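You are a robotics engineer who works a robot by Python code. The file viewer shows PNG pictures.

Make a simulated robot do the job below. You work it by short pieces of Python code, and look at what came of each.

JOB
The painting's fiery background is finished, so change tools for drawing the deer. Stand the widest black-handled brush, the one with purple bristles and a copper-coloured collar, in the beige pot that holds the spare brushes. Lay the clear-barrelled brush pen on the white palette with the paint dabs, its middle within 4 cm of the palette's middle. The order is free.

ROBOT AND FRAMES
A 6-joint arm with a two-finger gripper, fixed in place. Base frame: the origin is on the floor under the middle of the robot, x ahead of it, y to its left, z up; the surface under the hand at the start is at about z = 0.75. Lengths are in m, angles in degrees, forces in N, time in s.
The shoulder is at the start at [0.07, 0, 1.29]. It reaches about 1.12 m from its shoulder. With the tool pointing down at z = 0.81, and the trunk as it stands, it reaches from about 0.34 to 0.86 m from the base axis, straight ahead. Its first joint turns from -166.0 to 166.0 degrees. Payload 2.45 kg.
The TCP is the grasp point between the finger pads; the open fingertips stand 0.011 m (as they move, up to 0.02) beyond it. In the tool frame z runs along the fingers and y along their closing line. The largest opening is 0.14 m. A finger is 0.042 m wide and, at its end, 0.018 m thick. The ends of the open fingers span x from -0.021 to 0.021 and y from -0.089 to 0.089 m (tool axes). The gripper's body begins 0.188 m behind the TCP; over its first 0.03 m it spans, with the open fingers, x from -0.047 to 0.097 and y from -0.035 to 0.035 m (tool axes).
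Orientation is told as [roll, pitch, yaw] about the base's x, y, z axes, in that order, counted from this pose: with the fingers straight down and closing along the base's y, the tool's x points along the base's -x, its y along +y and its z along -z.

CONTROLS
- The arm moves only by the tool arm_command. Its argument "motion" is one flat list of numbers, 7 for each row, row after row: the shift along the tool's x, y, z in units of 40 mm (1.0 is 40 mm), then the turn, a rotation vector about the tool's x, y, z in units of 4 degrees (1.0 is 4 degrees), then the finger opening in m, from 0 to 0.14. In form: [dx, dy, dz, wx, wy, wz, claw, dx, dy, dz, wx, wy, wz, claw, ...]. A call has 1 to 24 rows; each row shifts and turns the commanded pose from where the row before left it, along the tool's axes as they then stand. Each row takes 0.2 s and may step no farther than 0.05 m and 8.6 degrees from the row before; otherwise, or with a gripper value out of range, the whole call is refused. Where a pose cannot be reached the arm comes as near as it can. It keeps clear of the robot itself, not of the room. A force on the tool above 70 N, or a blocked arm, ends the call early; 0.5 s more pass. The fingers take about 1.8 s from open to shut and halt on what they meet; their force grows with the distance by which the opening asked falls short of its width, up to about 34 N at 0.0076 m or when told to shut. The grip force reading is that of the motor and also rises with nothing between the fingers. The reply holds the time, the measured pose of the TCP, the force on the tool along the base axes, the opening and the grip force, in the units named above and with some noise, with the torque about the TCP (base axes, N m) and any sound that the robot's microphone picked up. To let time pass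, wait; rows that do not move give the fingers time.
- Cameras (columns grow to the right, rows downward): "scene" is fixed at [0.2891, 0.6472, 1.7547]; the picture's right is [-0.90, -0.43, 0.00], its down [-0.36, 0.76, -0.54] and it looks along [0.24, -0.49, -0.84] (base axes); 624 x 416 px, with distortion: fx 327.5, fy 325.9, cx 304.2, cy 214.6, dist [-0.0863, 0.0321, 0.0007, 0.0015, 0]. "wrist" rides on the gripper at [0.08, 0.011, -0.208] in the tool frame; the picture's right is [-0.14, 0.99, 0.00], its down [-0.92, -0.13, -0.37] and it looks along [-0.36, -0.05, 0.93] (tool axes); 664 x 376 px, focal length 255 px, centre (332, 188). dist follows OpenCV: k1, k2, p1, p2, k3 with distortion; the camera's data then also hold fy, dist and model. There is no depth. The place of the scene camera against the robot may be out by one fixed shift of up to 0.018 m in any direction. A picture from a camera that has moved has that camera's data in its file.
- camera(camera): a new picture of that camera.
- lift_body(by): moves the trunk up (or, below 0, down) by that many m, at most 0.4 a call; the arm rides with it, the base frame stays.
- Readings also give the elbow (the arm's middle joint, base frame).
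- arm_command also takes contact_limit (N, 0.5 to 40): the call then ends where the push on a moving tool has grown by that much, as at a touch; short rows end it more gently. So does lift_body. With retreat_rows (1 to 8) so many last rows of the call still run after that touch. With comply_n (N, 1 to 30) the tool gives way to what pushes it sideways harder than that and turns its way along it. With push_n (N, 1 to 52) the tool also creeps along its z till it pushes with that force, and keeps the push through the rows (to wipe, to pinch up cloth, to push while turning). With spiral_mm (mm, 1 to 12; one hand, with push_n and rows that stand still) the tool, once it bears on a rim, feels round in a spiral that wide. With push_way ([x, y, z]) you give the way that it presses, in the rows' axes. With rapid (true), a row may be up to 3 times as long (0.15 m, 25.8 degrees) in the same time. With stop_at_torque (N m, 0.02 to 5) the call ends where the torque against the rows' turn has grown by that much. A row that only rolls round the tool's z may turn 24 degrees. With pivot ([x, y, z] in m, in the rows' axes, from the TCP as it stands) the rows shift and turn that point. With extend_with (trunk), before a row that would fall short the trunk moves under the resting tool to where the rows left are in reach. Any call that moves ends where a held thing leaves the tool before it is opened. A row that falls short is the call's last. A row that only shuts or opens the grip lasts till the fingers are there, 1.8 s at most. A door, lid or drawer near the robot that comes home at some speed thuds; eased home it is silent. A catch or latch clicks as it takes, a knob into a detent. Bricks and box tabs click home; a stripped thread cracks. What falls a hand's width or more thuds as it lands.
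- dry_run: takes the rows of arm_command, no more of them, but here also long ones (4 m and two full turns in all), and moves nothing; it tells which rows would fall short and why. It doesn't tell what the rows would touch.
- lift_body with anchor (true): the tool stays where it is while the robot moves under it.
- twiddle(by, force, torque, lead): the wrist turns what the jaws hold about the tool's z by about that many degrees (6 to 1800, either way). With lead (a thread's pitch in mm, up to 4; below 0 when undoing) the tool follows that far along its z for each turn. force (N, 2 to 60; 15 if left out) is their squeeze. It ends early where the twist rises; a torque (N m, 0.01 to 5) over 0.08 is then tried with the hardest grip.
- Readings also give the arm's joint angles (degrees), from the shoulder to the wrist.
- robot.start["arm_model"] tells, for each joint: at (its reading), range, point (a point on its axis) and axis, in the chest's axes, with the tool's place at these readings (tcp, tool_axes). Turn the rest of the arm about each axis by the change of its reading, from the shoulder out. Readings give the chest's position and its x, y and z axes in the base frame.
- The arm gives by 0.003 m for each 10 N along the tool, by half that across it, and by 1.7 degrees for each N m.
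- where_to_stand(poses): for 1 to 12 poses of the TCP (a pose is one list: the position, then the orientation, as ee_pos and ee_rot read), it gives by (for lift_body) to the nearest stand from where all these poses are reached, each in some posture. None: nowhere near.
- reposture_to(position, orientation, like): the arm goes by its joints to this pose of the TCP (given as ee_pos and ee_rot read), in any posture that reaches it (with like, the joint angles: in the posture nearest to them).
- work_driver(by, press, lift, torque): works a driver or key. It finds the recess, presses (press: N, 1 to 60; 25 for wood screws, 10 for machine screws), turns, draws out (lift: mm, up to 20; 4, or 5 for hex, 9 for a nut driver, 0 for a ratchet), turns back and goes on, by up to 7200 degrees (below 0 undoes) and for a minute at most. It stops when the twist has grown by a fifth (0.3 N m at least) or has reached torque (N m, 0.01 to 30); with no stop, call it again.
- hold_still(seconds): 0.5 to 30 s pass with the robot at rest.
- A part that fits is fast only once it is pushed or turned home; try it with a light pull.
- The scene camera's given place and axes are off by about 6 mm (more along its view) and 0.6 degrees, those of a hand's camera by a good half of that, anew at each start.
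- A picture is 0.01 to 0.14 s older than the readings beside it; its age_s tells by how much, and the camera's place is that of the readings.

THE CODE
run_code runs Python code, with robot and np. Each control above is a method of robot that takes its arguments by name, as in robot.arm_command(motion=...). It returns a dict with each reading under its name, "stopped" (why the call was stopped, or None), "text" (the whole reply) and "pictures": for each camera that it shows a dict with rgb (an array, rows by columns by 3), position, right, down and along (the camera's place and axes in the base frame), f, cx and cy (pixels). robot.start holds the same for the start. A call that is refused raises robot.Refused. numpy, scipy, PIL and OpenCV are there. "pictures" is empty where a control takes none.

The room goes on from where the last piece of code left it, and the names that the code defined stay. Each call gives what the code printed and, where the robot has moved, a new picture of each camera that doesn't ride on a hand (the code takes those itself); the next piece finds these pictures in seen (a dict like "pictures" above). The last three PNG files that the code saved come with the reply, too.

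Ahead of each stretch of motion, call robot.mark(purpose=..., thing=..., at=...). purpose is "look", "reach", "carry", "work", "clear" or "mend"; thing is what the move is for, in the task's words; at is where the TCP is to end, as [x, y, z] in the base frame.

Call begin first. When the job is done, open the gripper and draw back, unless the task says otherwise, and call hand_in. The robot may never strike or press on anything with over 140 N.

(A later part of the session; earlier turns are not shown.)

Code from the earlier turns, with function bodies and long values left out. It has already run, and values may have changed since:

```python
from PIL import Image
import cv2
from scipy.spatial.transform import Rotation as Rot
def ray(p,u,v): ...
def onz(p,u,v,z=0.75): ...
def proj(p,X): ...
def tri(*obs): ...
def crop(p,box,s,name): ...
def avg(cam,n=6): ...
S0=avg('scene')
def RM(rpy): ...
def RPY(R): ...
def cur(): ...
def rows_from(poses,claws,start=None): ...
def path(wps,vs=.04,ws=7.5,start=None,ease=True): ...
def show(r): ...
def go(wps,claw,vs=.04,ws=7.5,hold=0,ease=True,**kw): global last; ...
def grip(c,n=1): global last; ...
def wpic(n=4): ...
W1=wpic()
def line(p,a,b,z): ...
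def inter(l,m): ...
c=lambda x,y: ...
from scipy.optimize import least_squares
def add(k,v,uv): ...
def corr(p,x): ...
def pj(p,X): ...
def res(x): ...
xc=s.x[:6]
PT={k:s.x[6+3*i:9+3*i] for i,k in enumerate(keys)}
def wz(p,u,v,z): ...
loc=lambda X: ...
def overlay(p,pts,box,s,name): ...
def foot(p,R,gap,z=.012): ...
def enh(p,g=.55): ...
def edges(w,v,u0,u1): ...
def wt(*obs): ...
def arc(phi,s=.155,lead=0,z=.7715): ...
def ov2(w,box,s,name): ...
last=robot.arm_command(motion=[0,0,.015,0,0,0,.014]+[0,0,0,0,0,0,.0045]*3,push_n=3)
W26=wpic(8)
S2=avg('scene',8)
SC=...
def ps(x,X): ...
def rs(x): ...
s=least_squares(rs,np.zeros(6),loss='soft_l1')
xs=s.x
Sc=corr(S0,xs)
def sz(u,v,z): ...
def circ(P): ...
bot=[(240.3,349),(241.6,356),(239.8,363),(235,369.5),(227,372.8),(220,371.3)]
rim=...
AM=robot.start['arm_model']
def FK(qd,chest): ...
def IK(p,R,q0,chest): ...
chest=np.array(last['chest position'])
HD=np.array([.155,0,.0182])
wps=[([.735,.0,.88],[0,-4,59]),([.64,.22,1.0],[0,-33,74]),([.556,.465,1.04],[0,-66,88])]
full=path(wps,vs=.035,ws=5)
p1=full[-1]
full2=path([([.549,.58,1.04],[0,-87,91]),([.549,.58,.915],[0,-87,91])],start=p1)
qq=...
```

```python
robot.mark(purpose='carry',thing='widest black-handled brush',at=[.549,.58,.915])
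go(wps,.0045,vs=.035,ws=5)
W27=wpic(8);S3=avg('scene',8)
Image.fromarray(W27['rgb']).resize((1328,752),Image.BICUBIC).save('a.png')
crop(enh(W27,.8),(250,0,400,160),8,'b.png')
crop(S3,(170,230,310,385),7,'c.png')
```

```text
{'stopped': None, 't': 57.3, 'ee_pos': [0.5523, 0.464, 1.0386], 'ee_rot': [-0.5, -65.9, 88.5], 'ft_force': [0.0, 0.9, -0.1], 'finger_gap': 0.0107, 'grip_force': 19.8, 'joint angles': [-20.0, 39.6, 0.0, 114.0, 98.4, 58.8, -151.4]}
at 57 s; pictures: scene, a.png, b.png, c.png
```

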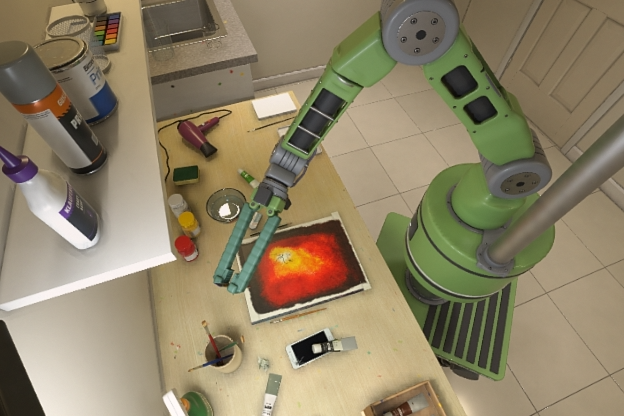

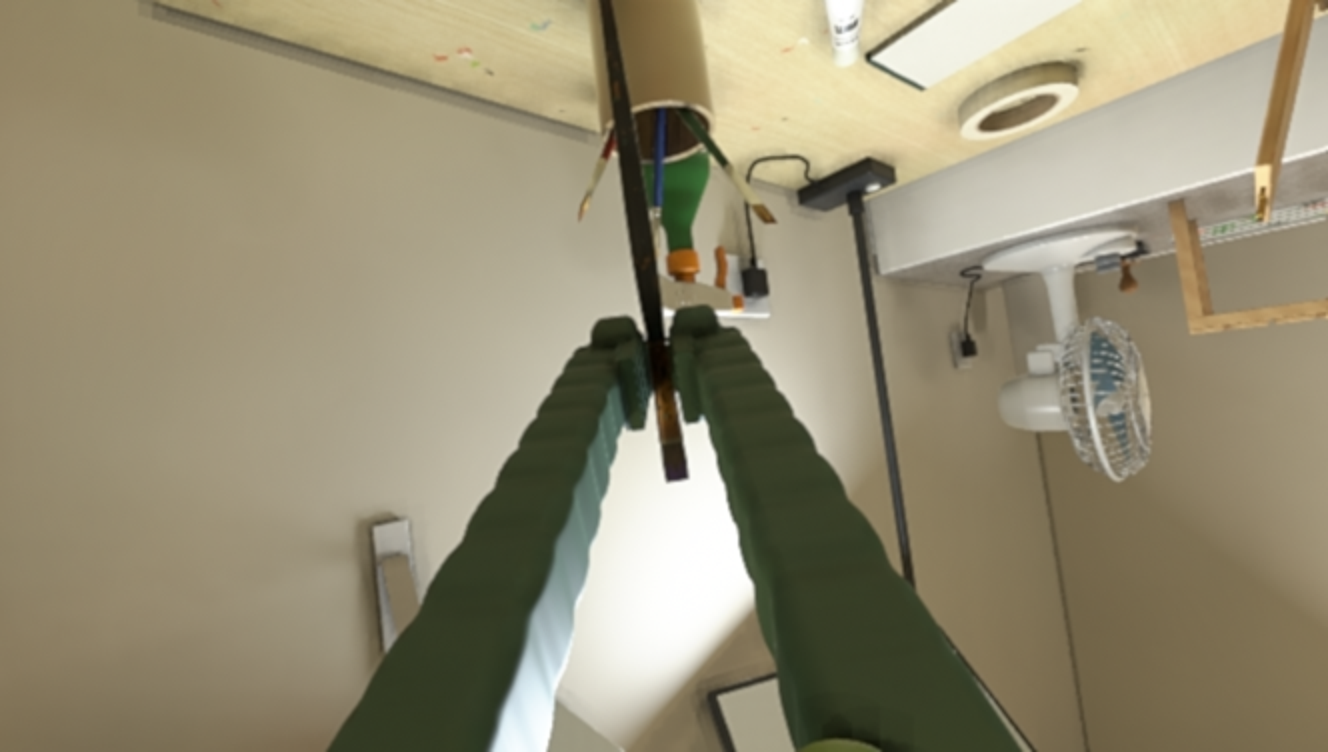

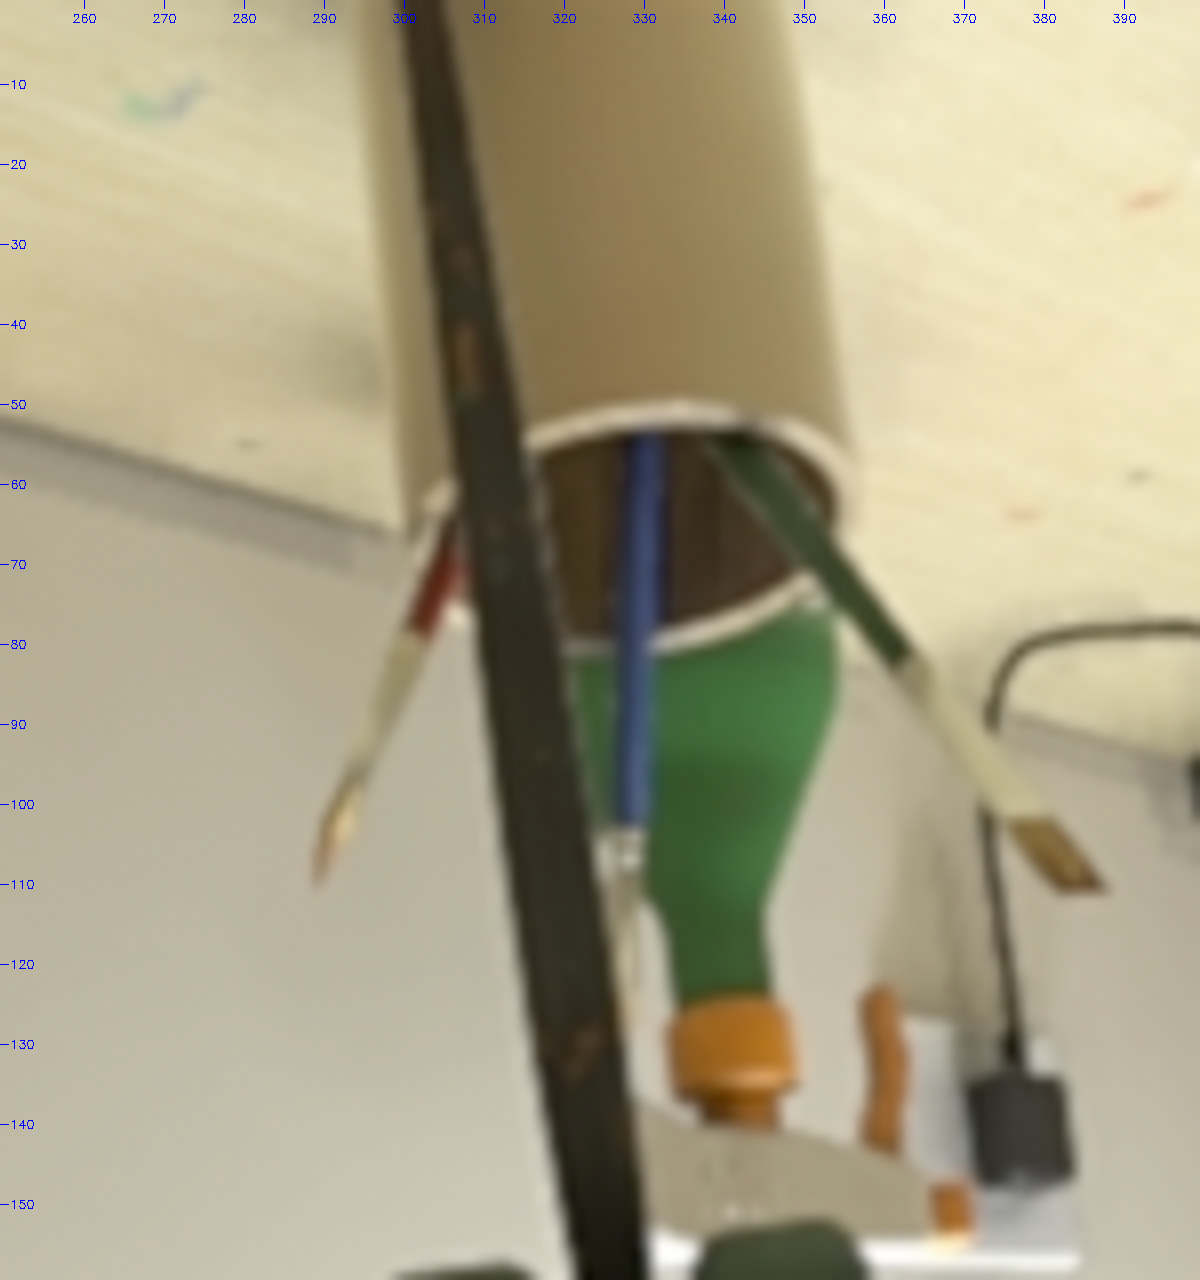

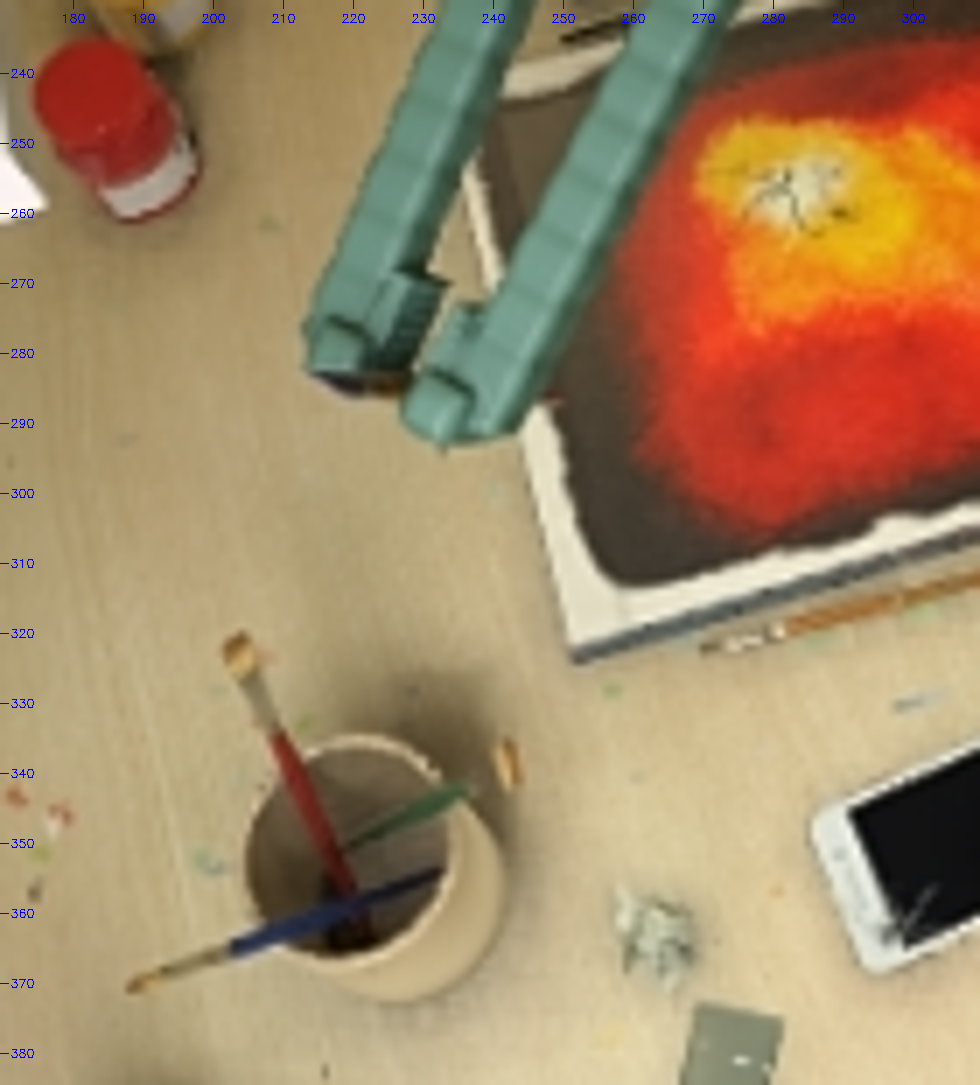

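```python
Wc=corr(W27,xc)
def st(a,b): return tri((Sc,a[0]+.5,a[1]+.5),(Wc,b[0]+.5,b[1]+.5))
T={}
for k,a,b in[('red tip',(203,321.3),(289.3,110)),('red collar',(209,334.5),(301.7,78.5)),('green tip',(243.5,338.3),(385,111)),('green collar',(236,342),(362.5,82)),('blue collar',(202.5,365.3),(328.3,103)),
 ('teal spot',(198.5,352),(266.8,12.5)),('red spot',(220,389),(392.8,24.5))]:
    T[k],er=st(a,b);print(k,T[k],er)
rimW=[(316,54.7),(325,52),(334,51),(343,52),(351,55),(355.3,61),(350,72),(341,77.5),(332,80),(322,80.6),(307,76.5),(302,68),(305,61.5)]
for z in(.84,.85,.855,.86,.865):
    print(z,circ([sz(*a,z) for a in rim]),circ([wz(W27,*a,z) for a in rimW]))
# lines as plane intersections
def plane(c,a,b):
    o,d1=ray(c,a[0]+.5,a[1]+.5);_,d2=ray(c,b[0]+.5,b[1]+.5);n_=np.cross(d1,d2);n_/=np.linalg.norm(n_);return n_,n_@o
LN={}
for k,(a,b),(c_,d_) in[('red',((203.3,322),(220.3,358)),((289.5,109),(307,68))),('green',((243.5,338.3),(220,350.2)),((385,111),(341,54))),('blue',((188,371),(232,354)),((327.8,125),(330.5,54)))]:
    n1,k1=plane(Sc,a,b);n2_,k2=plane(Wc,c_,d_)
    LN[k]=lambda z,n1=n1,k1=k1,n2_=n2_,k2=k2:np.linalg.solve(np.array([n1,n2_,[0,0,1]]),[k1,k2,z])
    print(k,[LN[k](z).round(4).tolist() for z in(.757,.8,.857,.9,.93)])
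# held brush in the tool frame
p,R=W27['ee']
print('tip in tool',R.T@(st((216,283.5),(338,239.7))[0]-p),st((216,283.5),(338,239.7))[1])
p,R=W26['ee'];print('end in tool',[R.T@(sz(301.3,153.7,z)-p) for z in(.795,.80,.805)])
for uv,zt in[((302.5,1),.0165),((310,60),.015),((326,160),.012),((338,239),.008)]:
    o,d=ray(Wc,uv[0]+.5,uv[1]+.5);p,R=W27['ee'];o=R.T@(o-p);d=R.T@d;print(uv,o+d*(zt-o[2])/d[2])
```

```text
red tip [0.6001 0.5591 0.9285] [0.0028, 0.0028]
red collar [0.5831 0.5762 0.8819] [0.0012, 0.0012]
green tip [0.4815 0.5527 0.9503] [0.0012, 0.0012]
green collar [0.5039 0.5635 0.9054] [0.0005, 0.0005]
blue collar [0.5535 0.6462 0.8941] [0.0023, 0.0023]
teal spot [0.6317 0.622  0.7445] [0.0026, 0.0026]
red spot [0.4718 0.6611 0.7912] [0.0386, 0.0386]
0.84 (array([0.5485, 0.5967]), np.float64(0.040284403989562546)) (array([0.5475, 0.6393]), np.float64(0.044090512120439344))
0.85 (array([0.5456, 0.5971]), np.float64(0.03983908466681763)) (array([0.5469, 0.6201]), np.float64(0.04199228950655059))
0.855 (array([0.5441, 0.5974]), np.float64(0.03961642500544232)) (array([0.5466, 0.6105]), np.float64(0.04094317819960913))
0.86 (array([0.5427, 0.5976]), np.float64(0.03939376534408244)) (array([0.5463, 0.601 ]), np.float64(0.039894066892659154))
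0.865 (array([0.5412, 0.5978]), np.float64(0.03917110568271274)) (array([0.546 , 0.5914]), np.float64(0.0388449555857214))
red [[0.5317, 0.6254, 0.757], [0.5492, 0.6081, 0.8], [0.5723, 0.5853, 0.857], [0.5898, 0.5681, 0.9], [0.602, 0.5561, 0.93]]
green [[0.5764, 0.5967, 0.757], [0.5554, 0.5874, 0.8], [0.5276, 0.5751, 0.857], [0.5066, 0.5658, 0.9], [0.492, 0.5593, 0.93]]
blue [[0.5255, 0.5734, 0.757], [0.5349, 0.5978, 0.8], [0.5474, 0.6301, 0.857], [0.5568, 0.6545, 0.9], [0.5634, 0.6716, 0.93]]
tip in tool [-0.0624 -0.0017  0.0083] [0.0001, 0.0001]
end in tool [array([ 0.1548, -0.0066,  0.0227]), array([ 0.1523, -0.0026,  0.0177]), array([0.1498, 0.0014, 0.0127])]
(302.5, 1) [ 0.1433 -0.0031  0.0165]
(310, 60) [ 0.1034 -0.0038  0.015 ]
(326, 160) [ 0.0208 -0.0024  0.012 ]
(338, 239) [-0.0614 -0.0016  0.008 ]
at 57 s; pictures: none, as the robot has not moved
```

```python
HD=np.array([.153,-.0032,.0178]);TP=np.array([-.062,-.0017,.0083]);ax=(HD-TP)/np.linalg.norm(HD-TP)
dW=np.array([-np.sin(np.radians(1.2)),-np.sin(np.radians(9)),-1.]);dW/=np.linalg.norm(dW)
hd=np.radians(92);fw=np.array([np.cos(hd),np.sin(hd),0])
def frame(a,b):
    b=b-a*(a@b);b/=np.linalg.norm(b);return np.c_[a,np.cross(b,a),b]
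Rf=frame(dW,fw)@frame(ax,np.array([0,0,1.])).T
C0=np.array([.546,.596,.805])
def tcp_at(z,C=None):
    C=C0 if C is None else C
    return C+dW*(z-C[2])/dW[2]-Rf@HD
print(RPY(Rf),tcp_at(.885),tcp_at(.758))
qq=np.array(last['joint angles'],float)
for z in(.885,.82,.755):
    qq=IK(tcp_at(z),Rf,qq,chest);print(qq.round(1),'cam',tcp_at(z)+Rf@[.08,.011,-.208])
# clearance of the finger boxes to the spare brushes at full depth
pf=tcp_at(.758)
for k in LN:
    out=[]
    for z in np.arange(.87,.951,.01):
        t_=Rf.T@(LN[k](z)-pf);out.append(t_.round(3).tolist())
    print(k,out)
```

```text
[  9.5657 -78.4698  82.545 ] [0.5491 0.6213 1.0385] [0.5465 0.6014 0.9115]
[ -32.    53.3    0.    97.5  111.    65.9 -150.4] cam [0.5443 0.4013 1.0015]
[ -31.2   60.4    0.    95.8  112.4   68.2 -155.7] cam [0.5429 0.3911 0.9365]
[ -30.4   68.     0.    92.5  113.1   70.1 -159.8] cam [0.5416 0.381  0.8715]
red [[0.044, -0.032, -0.014], [0.035, -0.035, -0.02], [0.026, -0.039, -0.026], [0.017, -0.043, -0.032], [0.008, -0.046, -0.038], [-0.001, -0.05, -0.044], [-0.011, -0.053, -0.05], [-0.02, -0.057, -0.056], [-0.029, -0.061, -0.062]]
green [[0.047, 0.025, -0.019], [0.038, 0.03, -0.023], [0.029, 0.035, -0.027], [0.019, 0.041, -0.031], [0.01, 0.046, -0.035], [0.001, 0.051, -0.039], [-0.008, 0.056, -0.043], [-0.018, 0.062, -0.047], [-0.027, 0.067, -0.051]]
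blue [[0.033, -0.006, 0.043], [0.022, -0.008, 0.047], [0.011, -0.01, 0.05], [0.001, -0.012, 0.054], [-0.01, -0.015, 0.057], [-0.021, -0.017, 0.061], [-0.032, -0.019, 0.064], [-0.043, -0.021, 0.068], [-0.054, -0.023, 0.071]]
at 57 s; pictures: none, as the robot has not moved
```

```python
robot.mark(purpose='carry',thing='widest black-handled brush',at=tcp_at(.758).round(4).tolist())
go([(tcp_at(.882),Rf)],.0045,vs=.025,ws=4)
W28=wpic(6);S4=avg('scene',8)
def ovs(S,box,s,name,extra=[]):
    crop(enh(S,.8),box,s,name);a=np.array(Image.open(name));p,R=cur()
    P=lambda X:tuple(((proj(Sc,X)-box[:2])*s).astype(int).tolist())
    cv2.circle(a,P(p+R@HD),4,(255,0,0),1);cv2.circle(a,P(p+R@TP),4,(255,0,255),1);cv2.circle(a,P(C0),4,(0,255,255),1)
    Image.fromarray(a).save(name)
ovs(S4,(165,290,265,385),11,'c.png')
Image.fromarray(W28['rgb']).resize((1328,752),Image.BICUBIC).save('a.png')
p,R=cur();print('handle end',p+R@HD,'aim',tcp_at(.882)+Rf@HD)
```

```text
{'stopped': None, 't': 59.3, 'ee_pos': [0.5499, 0.6208, 1.0356], 'ee_rot': [11.1, -78.6, 81.1], 'ft_force': [-0.2, -0.1, -0.7], 'finger_gap': 0.0107, 'grip_force': 20.0, 'joint angles': [-31.8, 53.8, 0.0, 96.9, 110.7, 66.1, -150.0]}
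handle end [0.5477 0.6085 0.882 ] aim [0.5476 0.608  0.882 ]
at 59 s; pictures: scene, c.png, a.png
```

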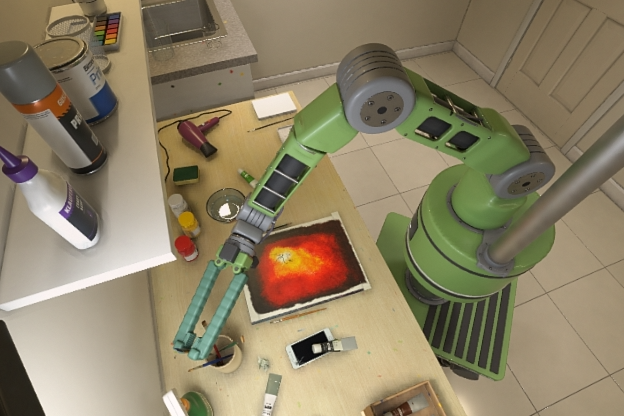

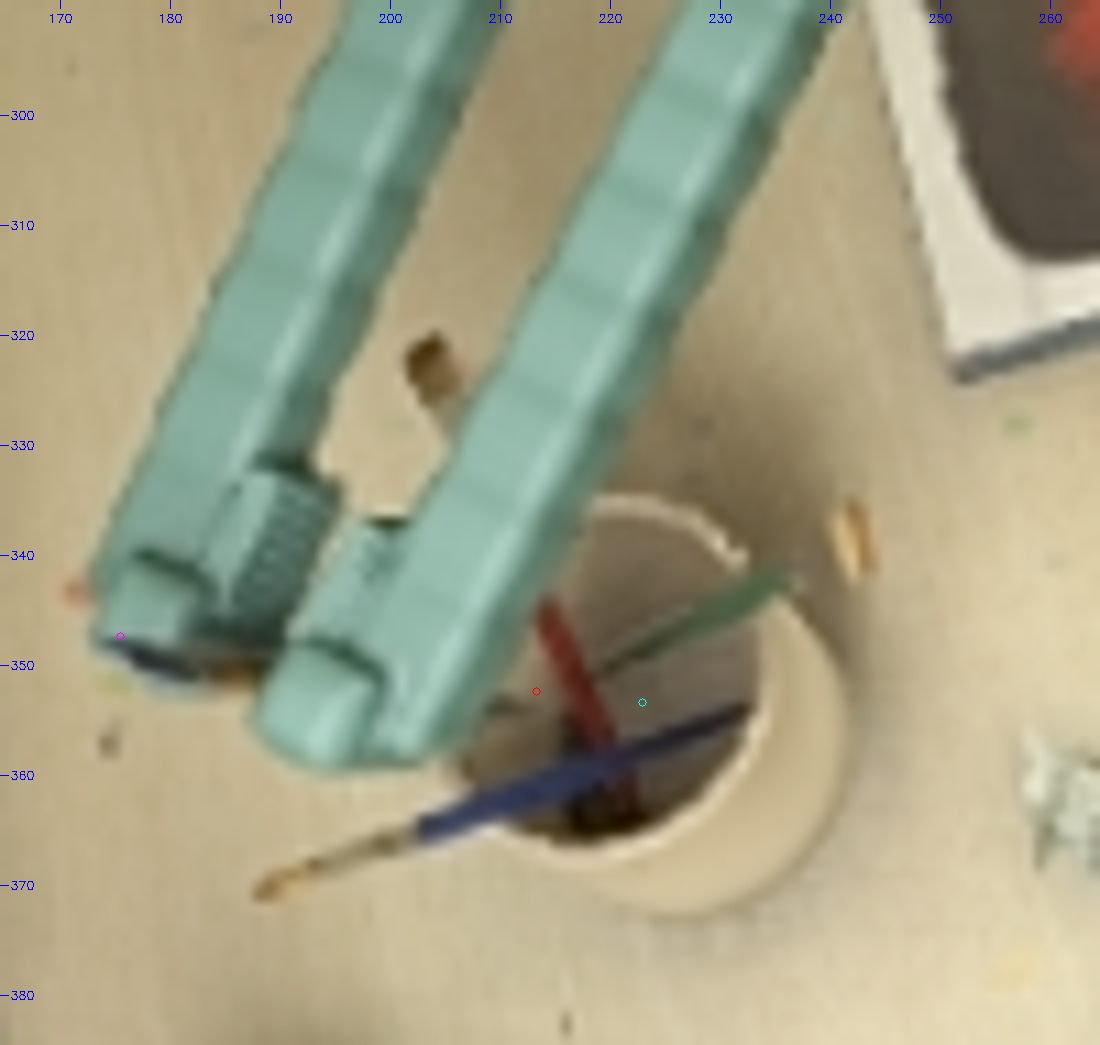

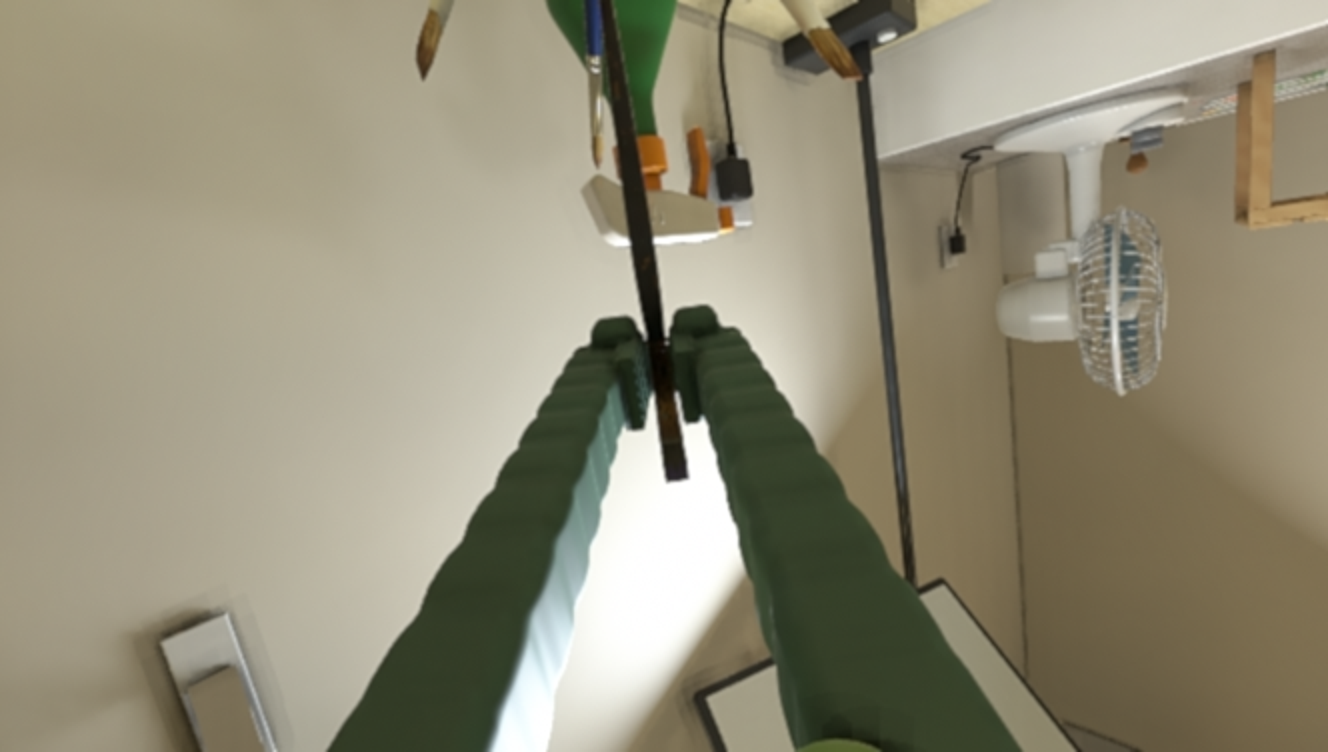

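```python
C1=C0+[-.0003,-.0032,0]
go([(tcp_at(.84,C1),Rf)],.0045,vs=.015)
go([(tcp_at(.785,C1),Rf)],.0045,vs=.005,ease=False,contact_limit=2.5)
W29=wpic(6);S5=avg('scene',8)
ovs(S5,(165,290,265,385),11,'c.png')
Image.fromarray(W29['rgb']).resize((1328,752),Image.BICUBIC).save('a.png')
p,R=cur();print('handle end',p+R@HD,'aim',tcp_at(.785,C1)+Rf@HD)
```

```text
{'stopped': None, 't': 60.4, 'ee_pos': [0.547, 0.6119, 0.9946], 'ee_rot': [7.7, -78.6, 84.5], 'ft_force': [0.6, 0.1, -1.0], 'finger_gap': 0.0107, 'grip_force': 20.2, 'joint angles': [-31.3, 58.0, 0.0, 96.8, 111.8, 67.6, -154.6]}
{'stopped': None, 't': 63.3, 'ee_pos': [0.5478, 0.6007, 0.9377], 'ee_rot': [9.9, -78.1, 82.5], 'ft_force': [0.3, 0.3, 0.2], 'finger_gap': 0.0107, 'grip_force': 20.3, 'joint angles': [-30.5, 64.3, 0.0, 94.3, 112.2, 69.2, -157.7]}
handle end [0.5461 0.587  0.7843] aim [0.5453 0.5897 0.785 ]
at 63 s; pictures: scene, c.png, a.png
```

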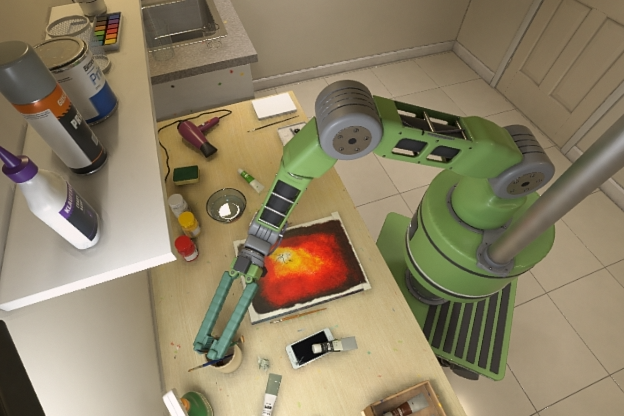

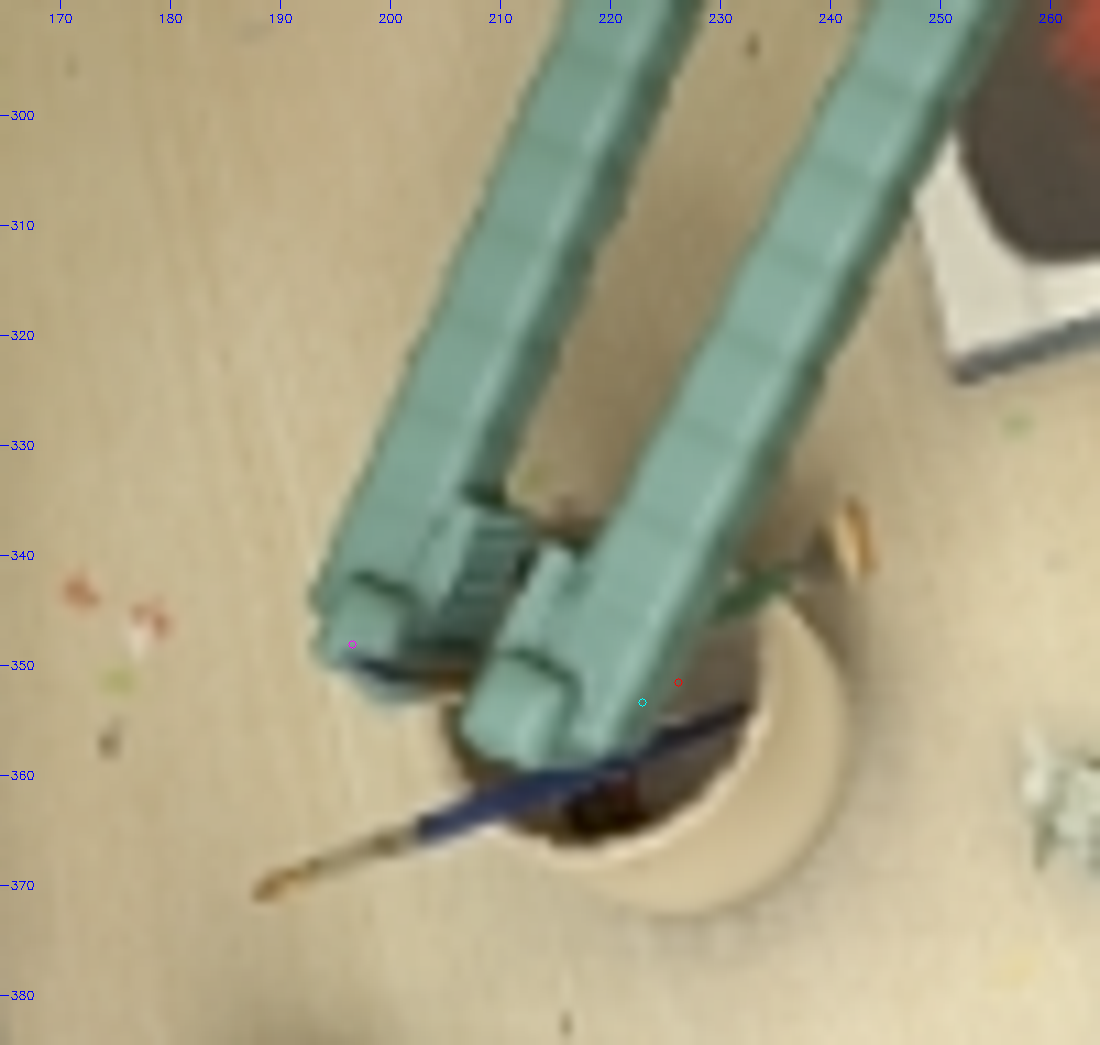

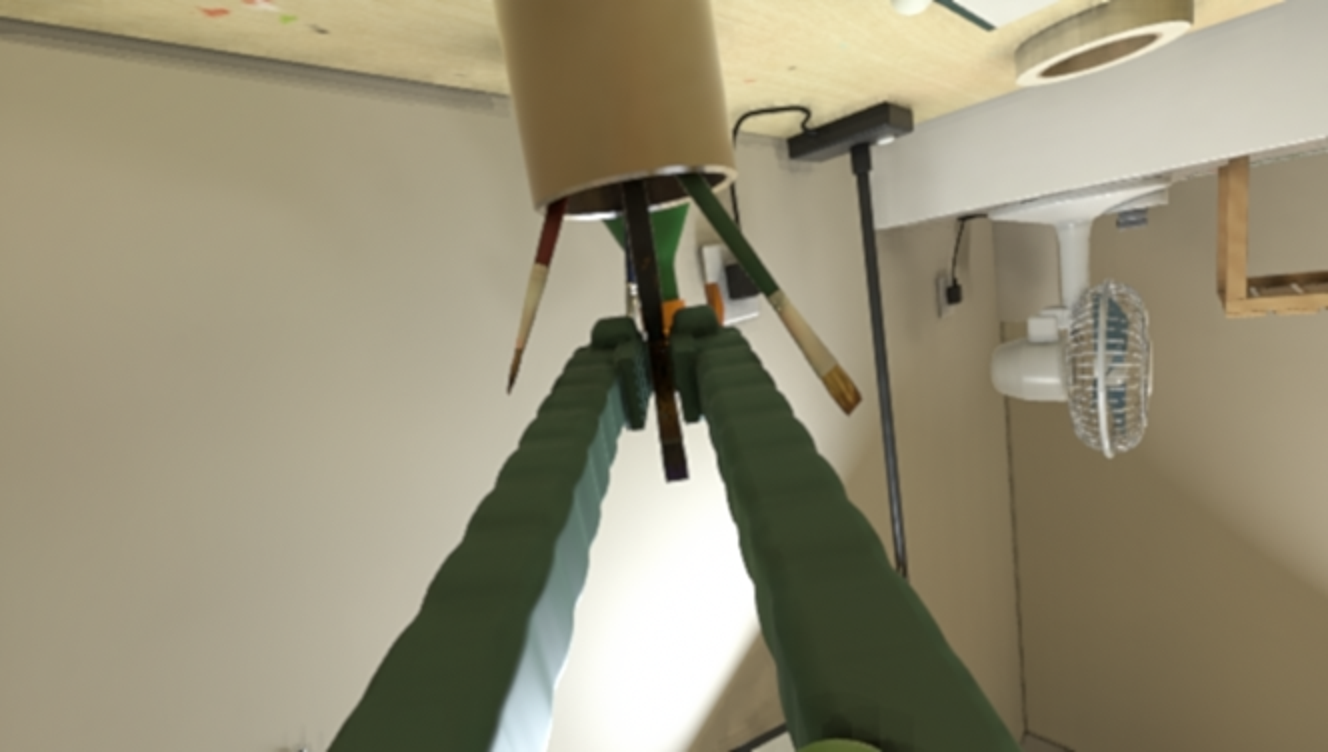

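```python
C2=C1+[.0018,0,0]
go([(tcp_at(.751,C2),Rf)],.0045,vs=.003,ease=False,contact_limit=2.0)
W30=wpic(6)
crop(W30,(220,60,460,270),5,'a.png')
p,R=cur();print('handle end',p+R@HD)
```

```text
{'stopped': "stopped in row 12: the force on the tool changed by as much as was asked; the commanded pose now lies on the row's line, as far along as the tool got", 't': 66.4, 'ee_pos': [0.5478, 0.5978, 0.9087], 'ee_rot': [9.9, -78.2, 81.9], 'ft_force': [-0.1, 0.1, 1.2], 'finger_gap': 0.0107, 'grip_force': 20.9, 'joint angles': [-30.3, 67.6, 0.0, 92.8, 113.2, 69.8, -159.7]}
handle end [0.546  0.5843 0.7552]
at 66 s; pictures: scene, a.png
```

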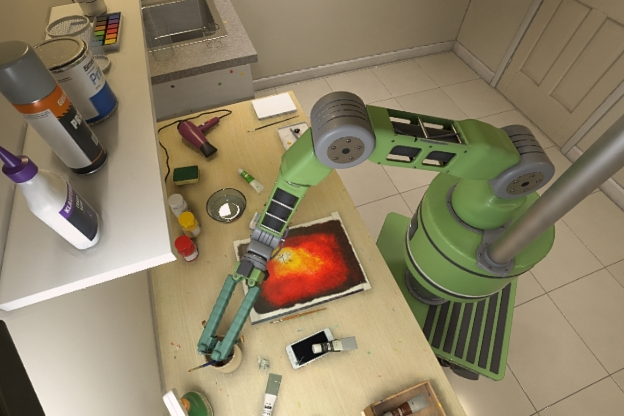

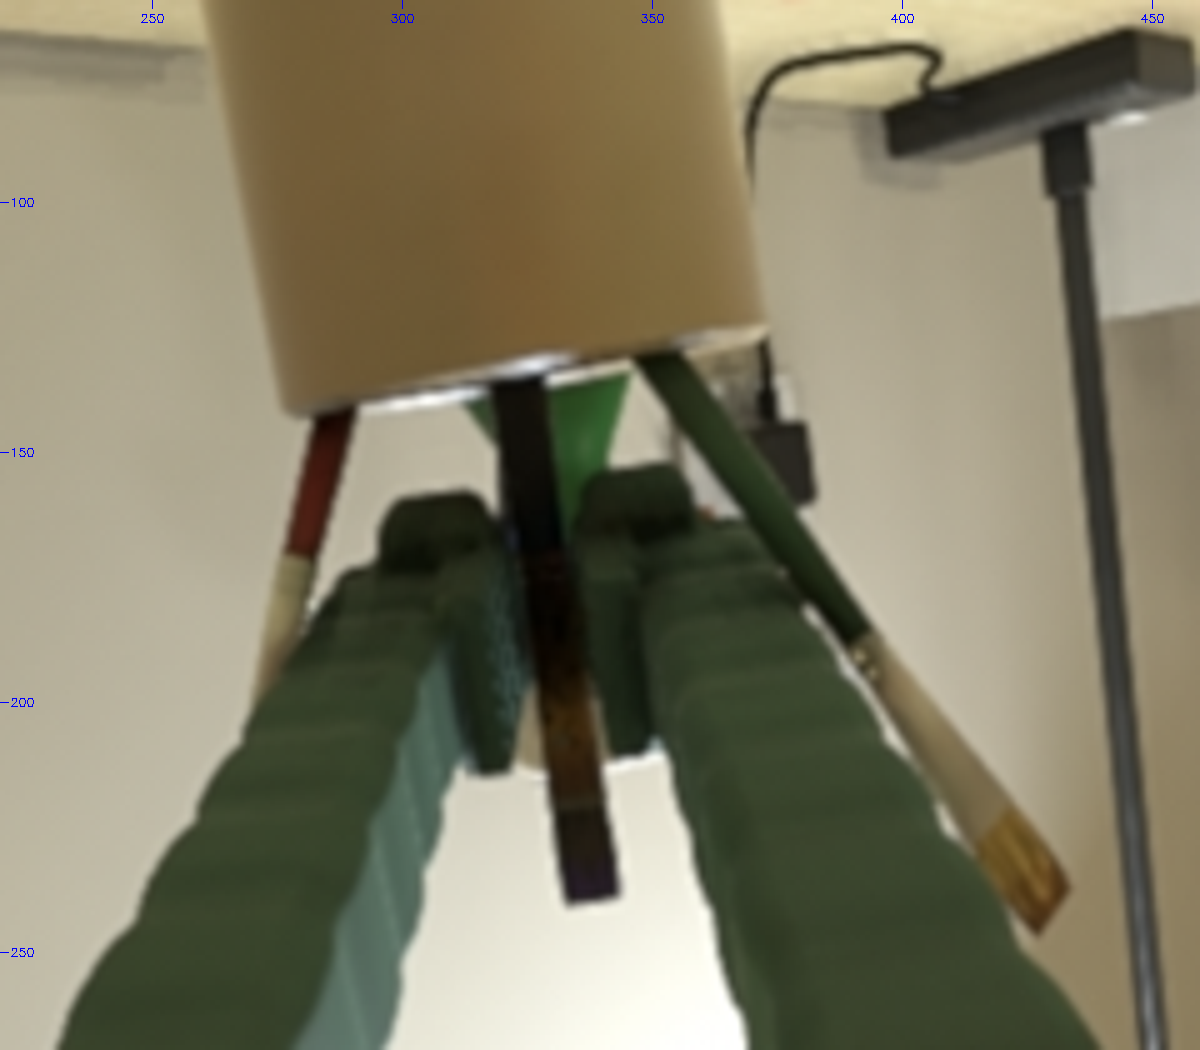

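```python
p0,Rc=cur()
robot.mark(purpose='clear',thing='widest black-handled brush',at=(p0+[.004,-.17,.10]).round(3).tolist())
grip(.0175,4)
W31=wpic(6);S6=avg('scene',8)
crop(W31,(220,60,460,270),5,'a.png')
crop(enh(S6,.8),(165,300,265,395),11,'c.png')
```

```text
{'stopped': None, 't': 67.7, 'ee_pos': [0.5478, 0.5978, 0.9087], 'ee_rot': [9.9, -78.2, 81.9], 'ft_force': [0.3, -0.2, -0.2], 'finger_gap': 0.0172, 'grip_force': 0.1, 'joint angles': [-30.3, 67.6, 0.0, 92.8, 113.2, 69.8, -159.7]}
at 68 s; pictures: scene, a.png, c.png
```

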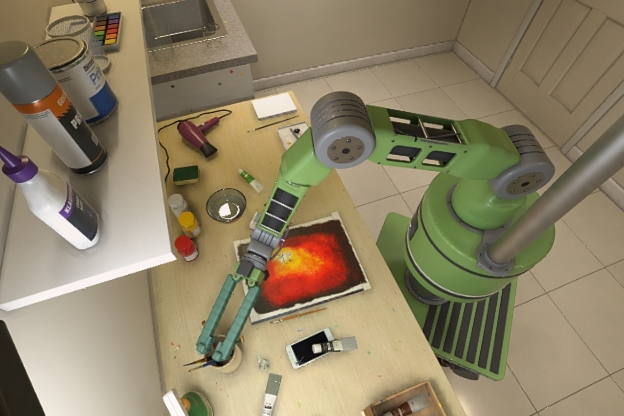

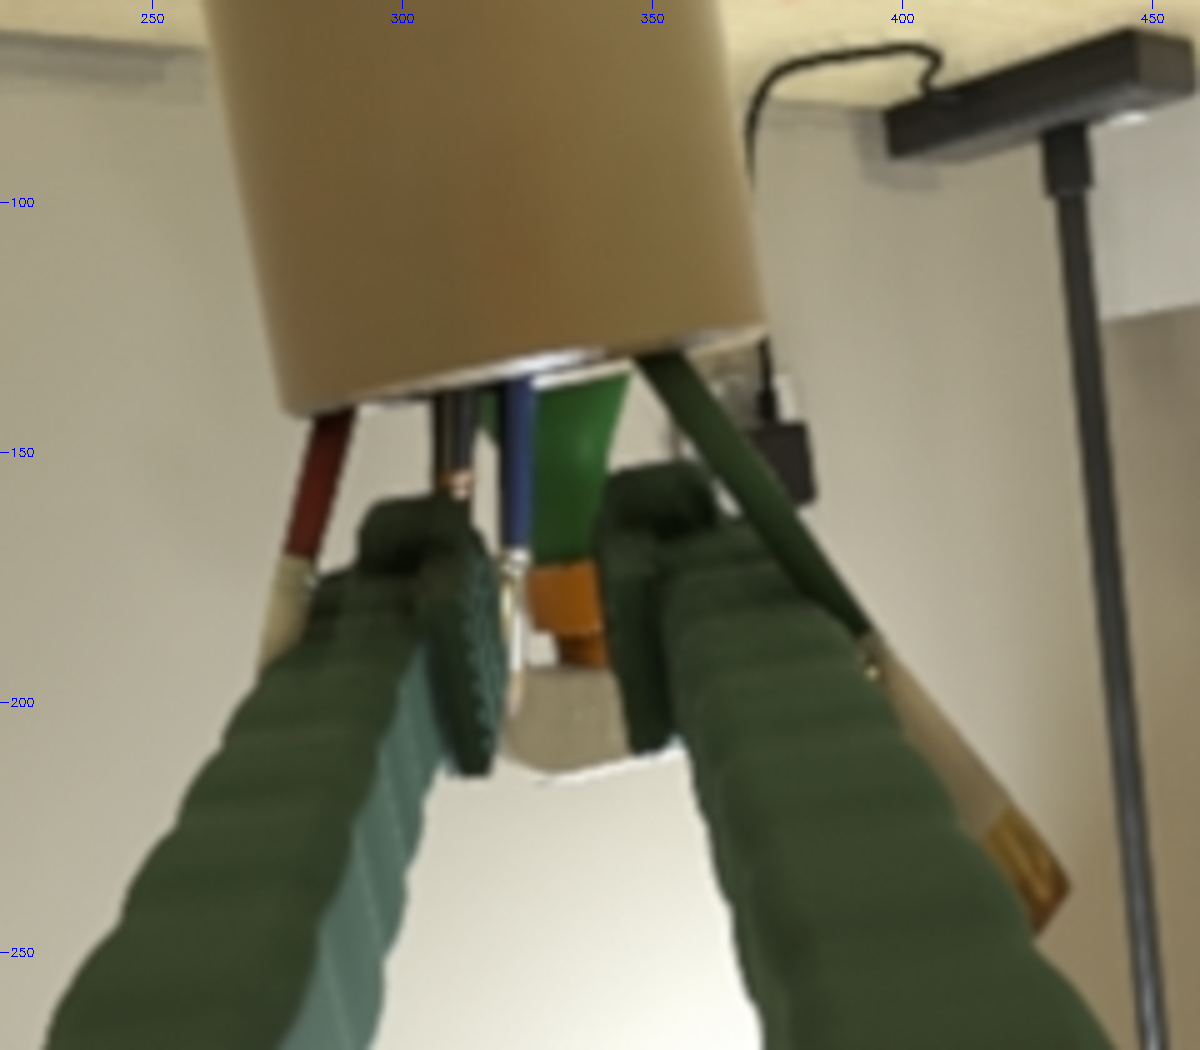

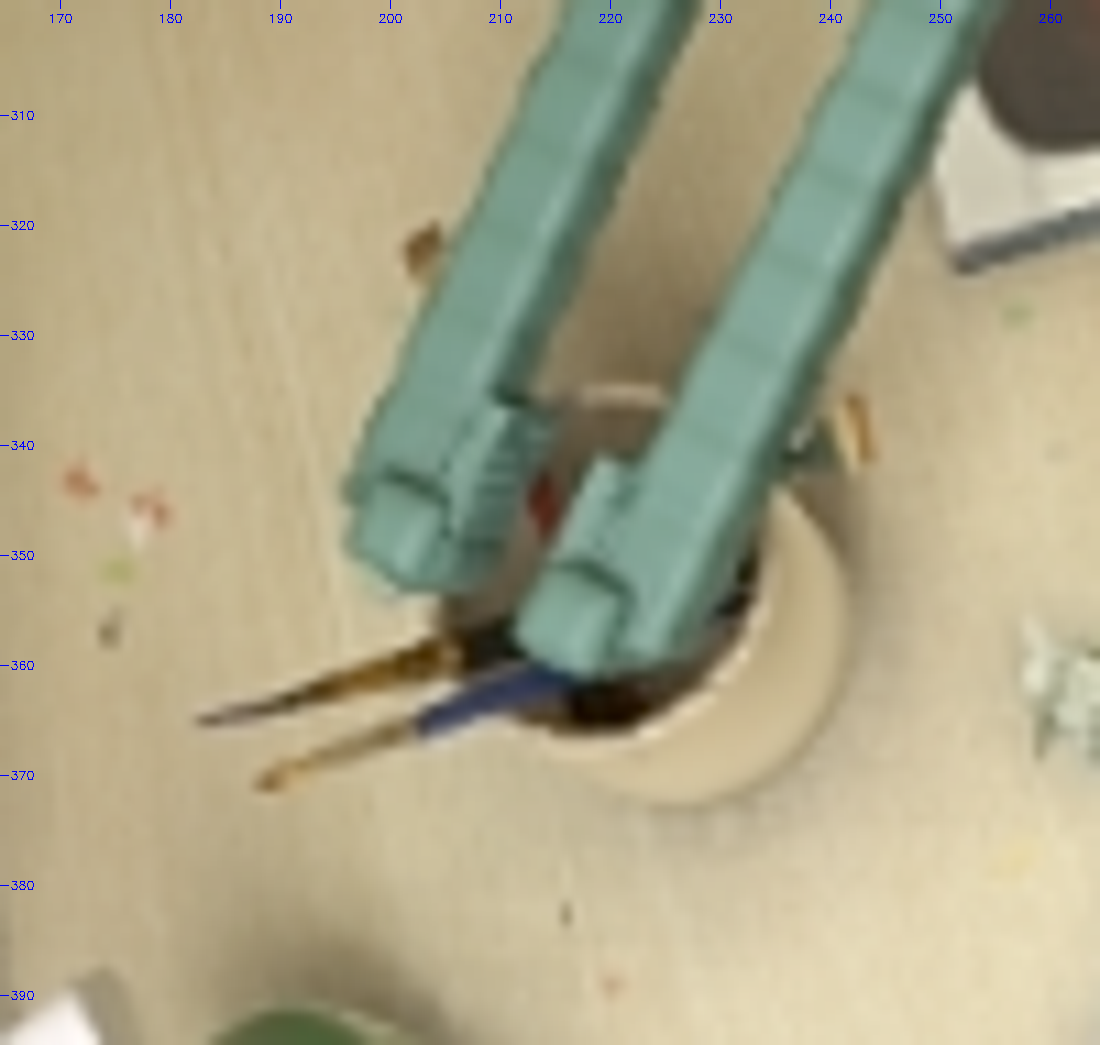

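```python
p0,Rc=cur()
wps=[(p0+[.0015,-.04,.025],Rc),(p0+[.003,-.10,.06],Rc),(p0+[.004,-.17,.10],RM([0,-68,88]))]
poses=path(wps,vs=.022,ws=4)
cl=[.0175 if p[1]>.505 else .14 for p,R in poses]
print(cl)
last=robot.arm_command(motion=rows_from(poses+[poses[-1]]*2,cl+[.14]*2));show(last)
W32=wpic(6);S7=avg('scene',10)
crop(W32,(240,0,420,170),6,'a.png')
crop(enh(S7,.8),(165,300,265,395),10,'c.png')
Image.fromarray(np.hstack([np.array(Image.fromarray(S['rgb']).crop((140,80,390,416)).resize((750,1008),Image.BICUBIC)) for S in(S0,S7)])).save('b.png')
```

```text
[0.0175, 0.0175, 0.0175, 0.0175, 0.0175, 0.14, 0.14, 0.14, 0.14, 0.14]
{'stopped': None, 't': 70.6, 'ee_pos': [0.5516, 0.428, 1.0077], 'ee_rot': [-0.1, -68.2, 88.0], 'ft_force': [-0.2, 1.0, -0.2], 'finger_gap': 0.1395, 'grip_force': 0.2, 'joint angles': [-15.6, 43.9, 0.0, 115.7, 98.6, 63.5, -158.2]}
at 71 s; pictures: scene, a.png, c.png, b.png
```

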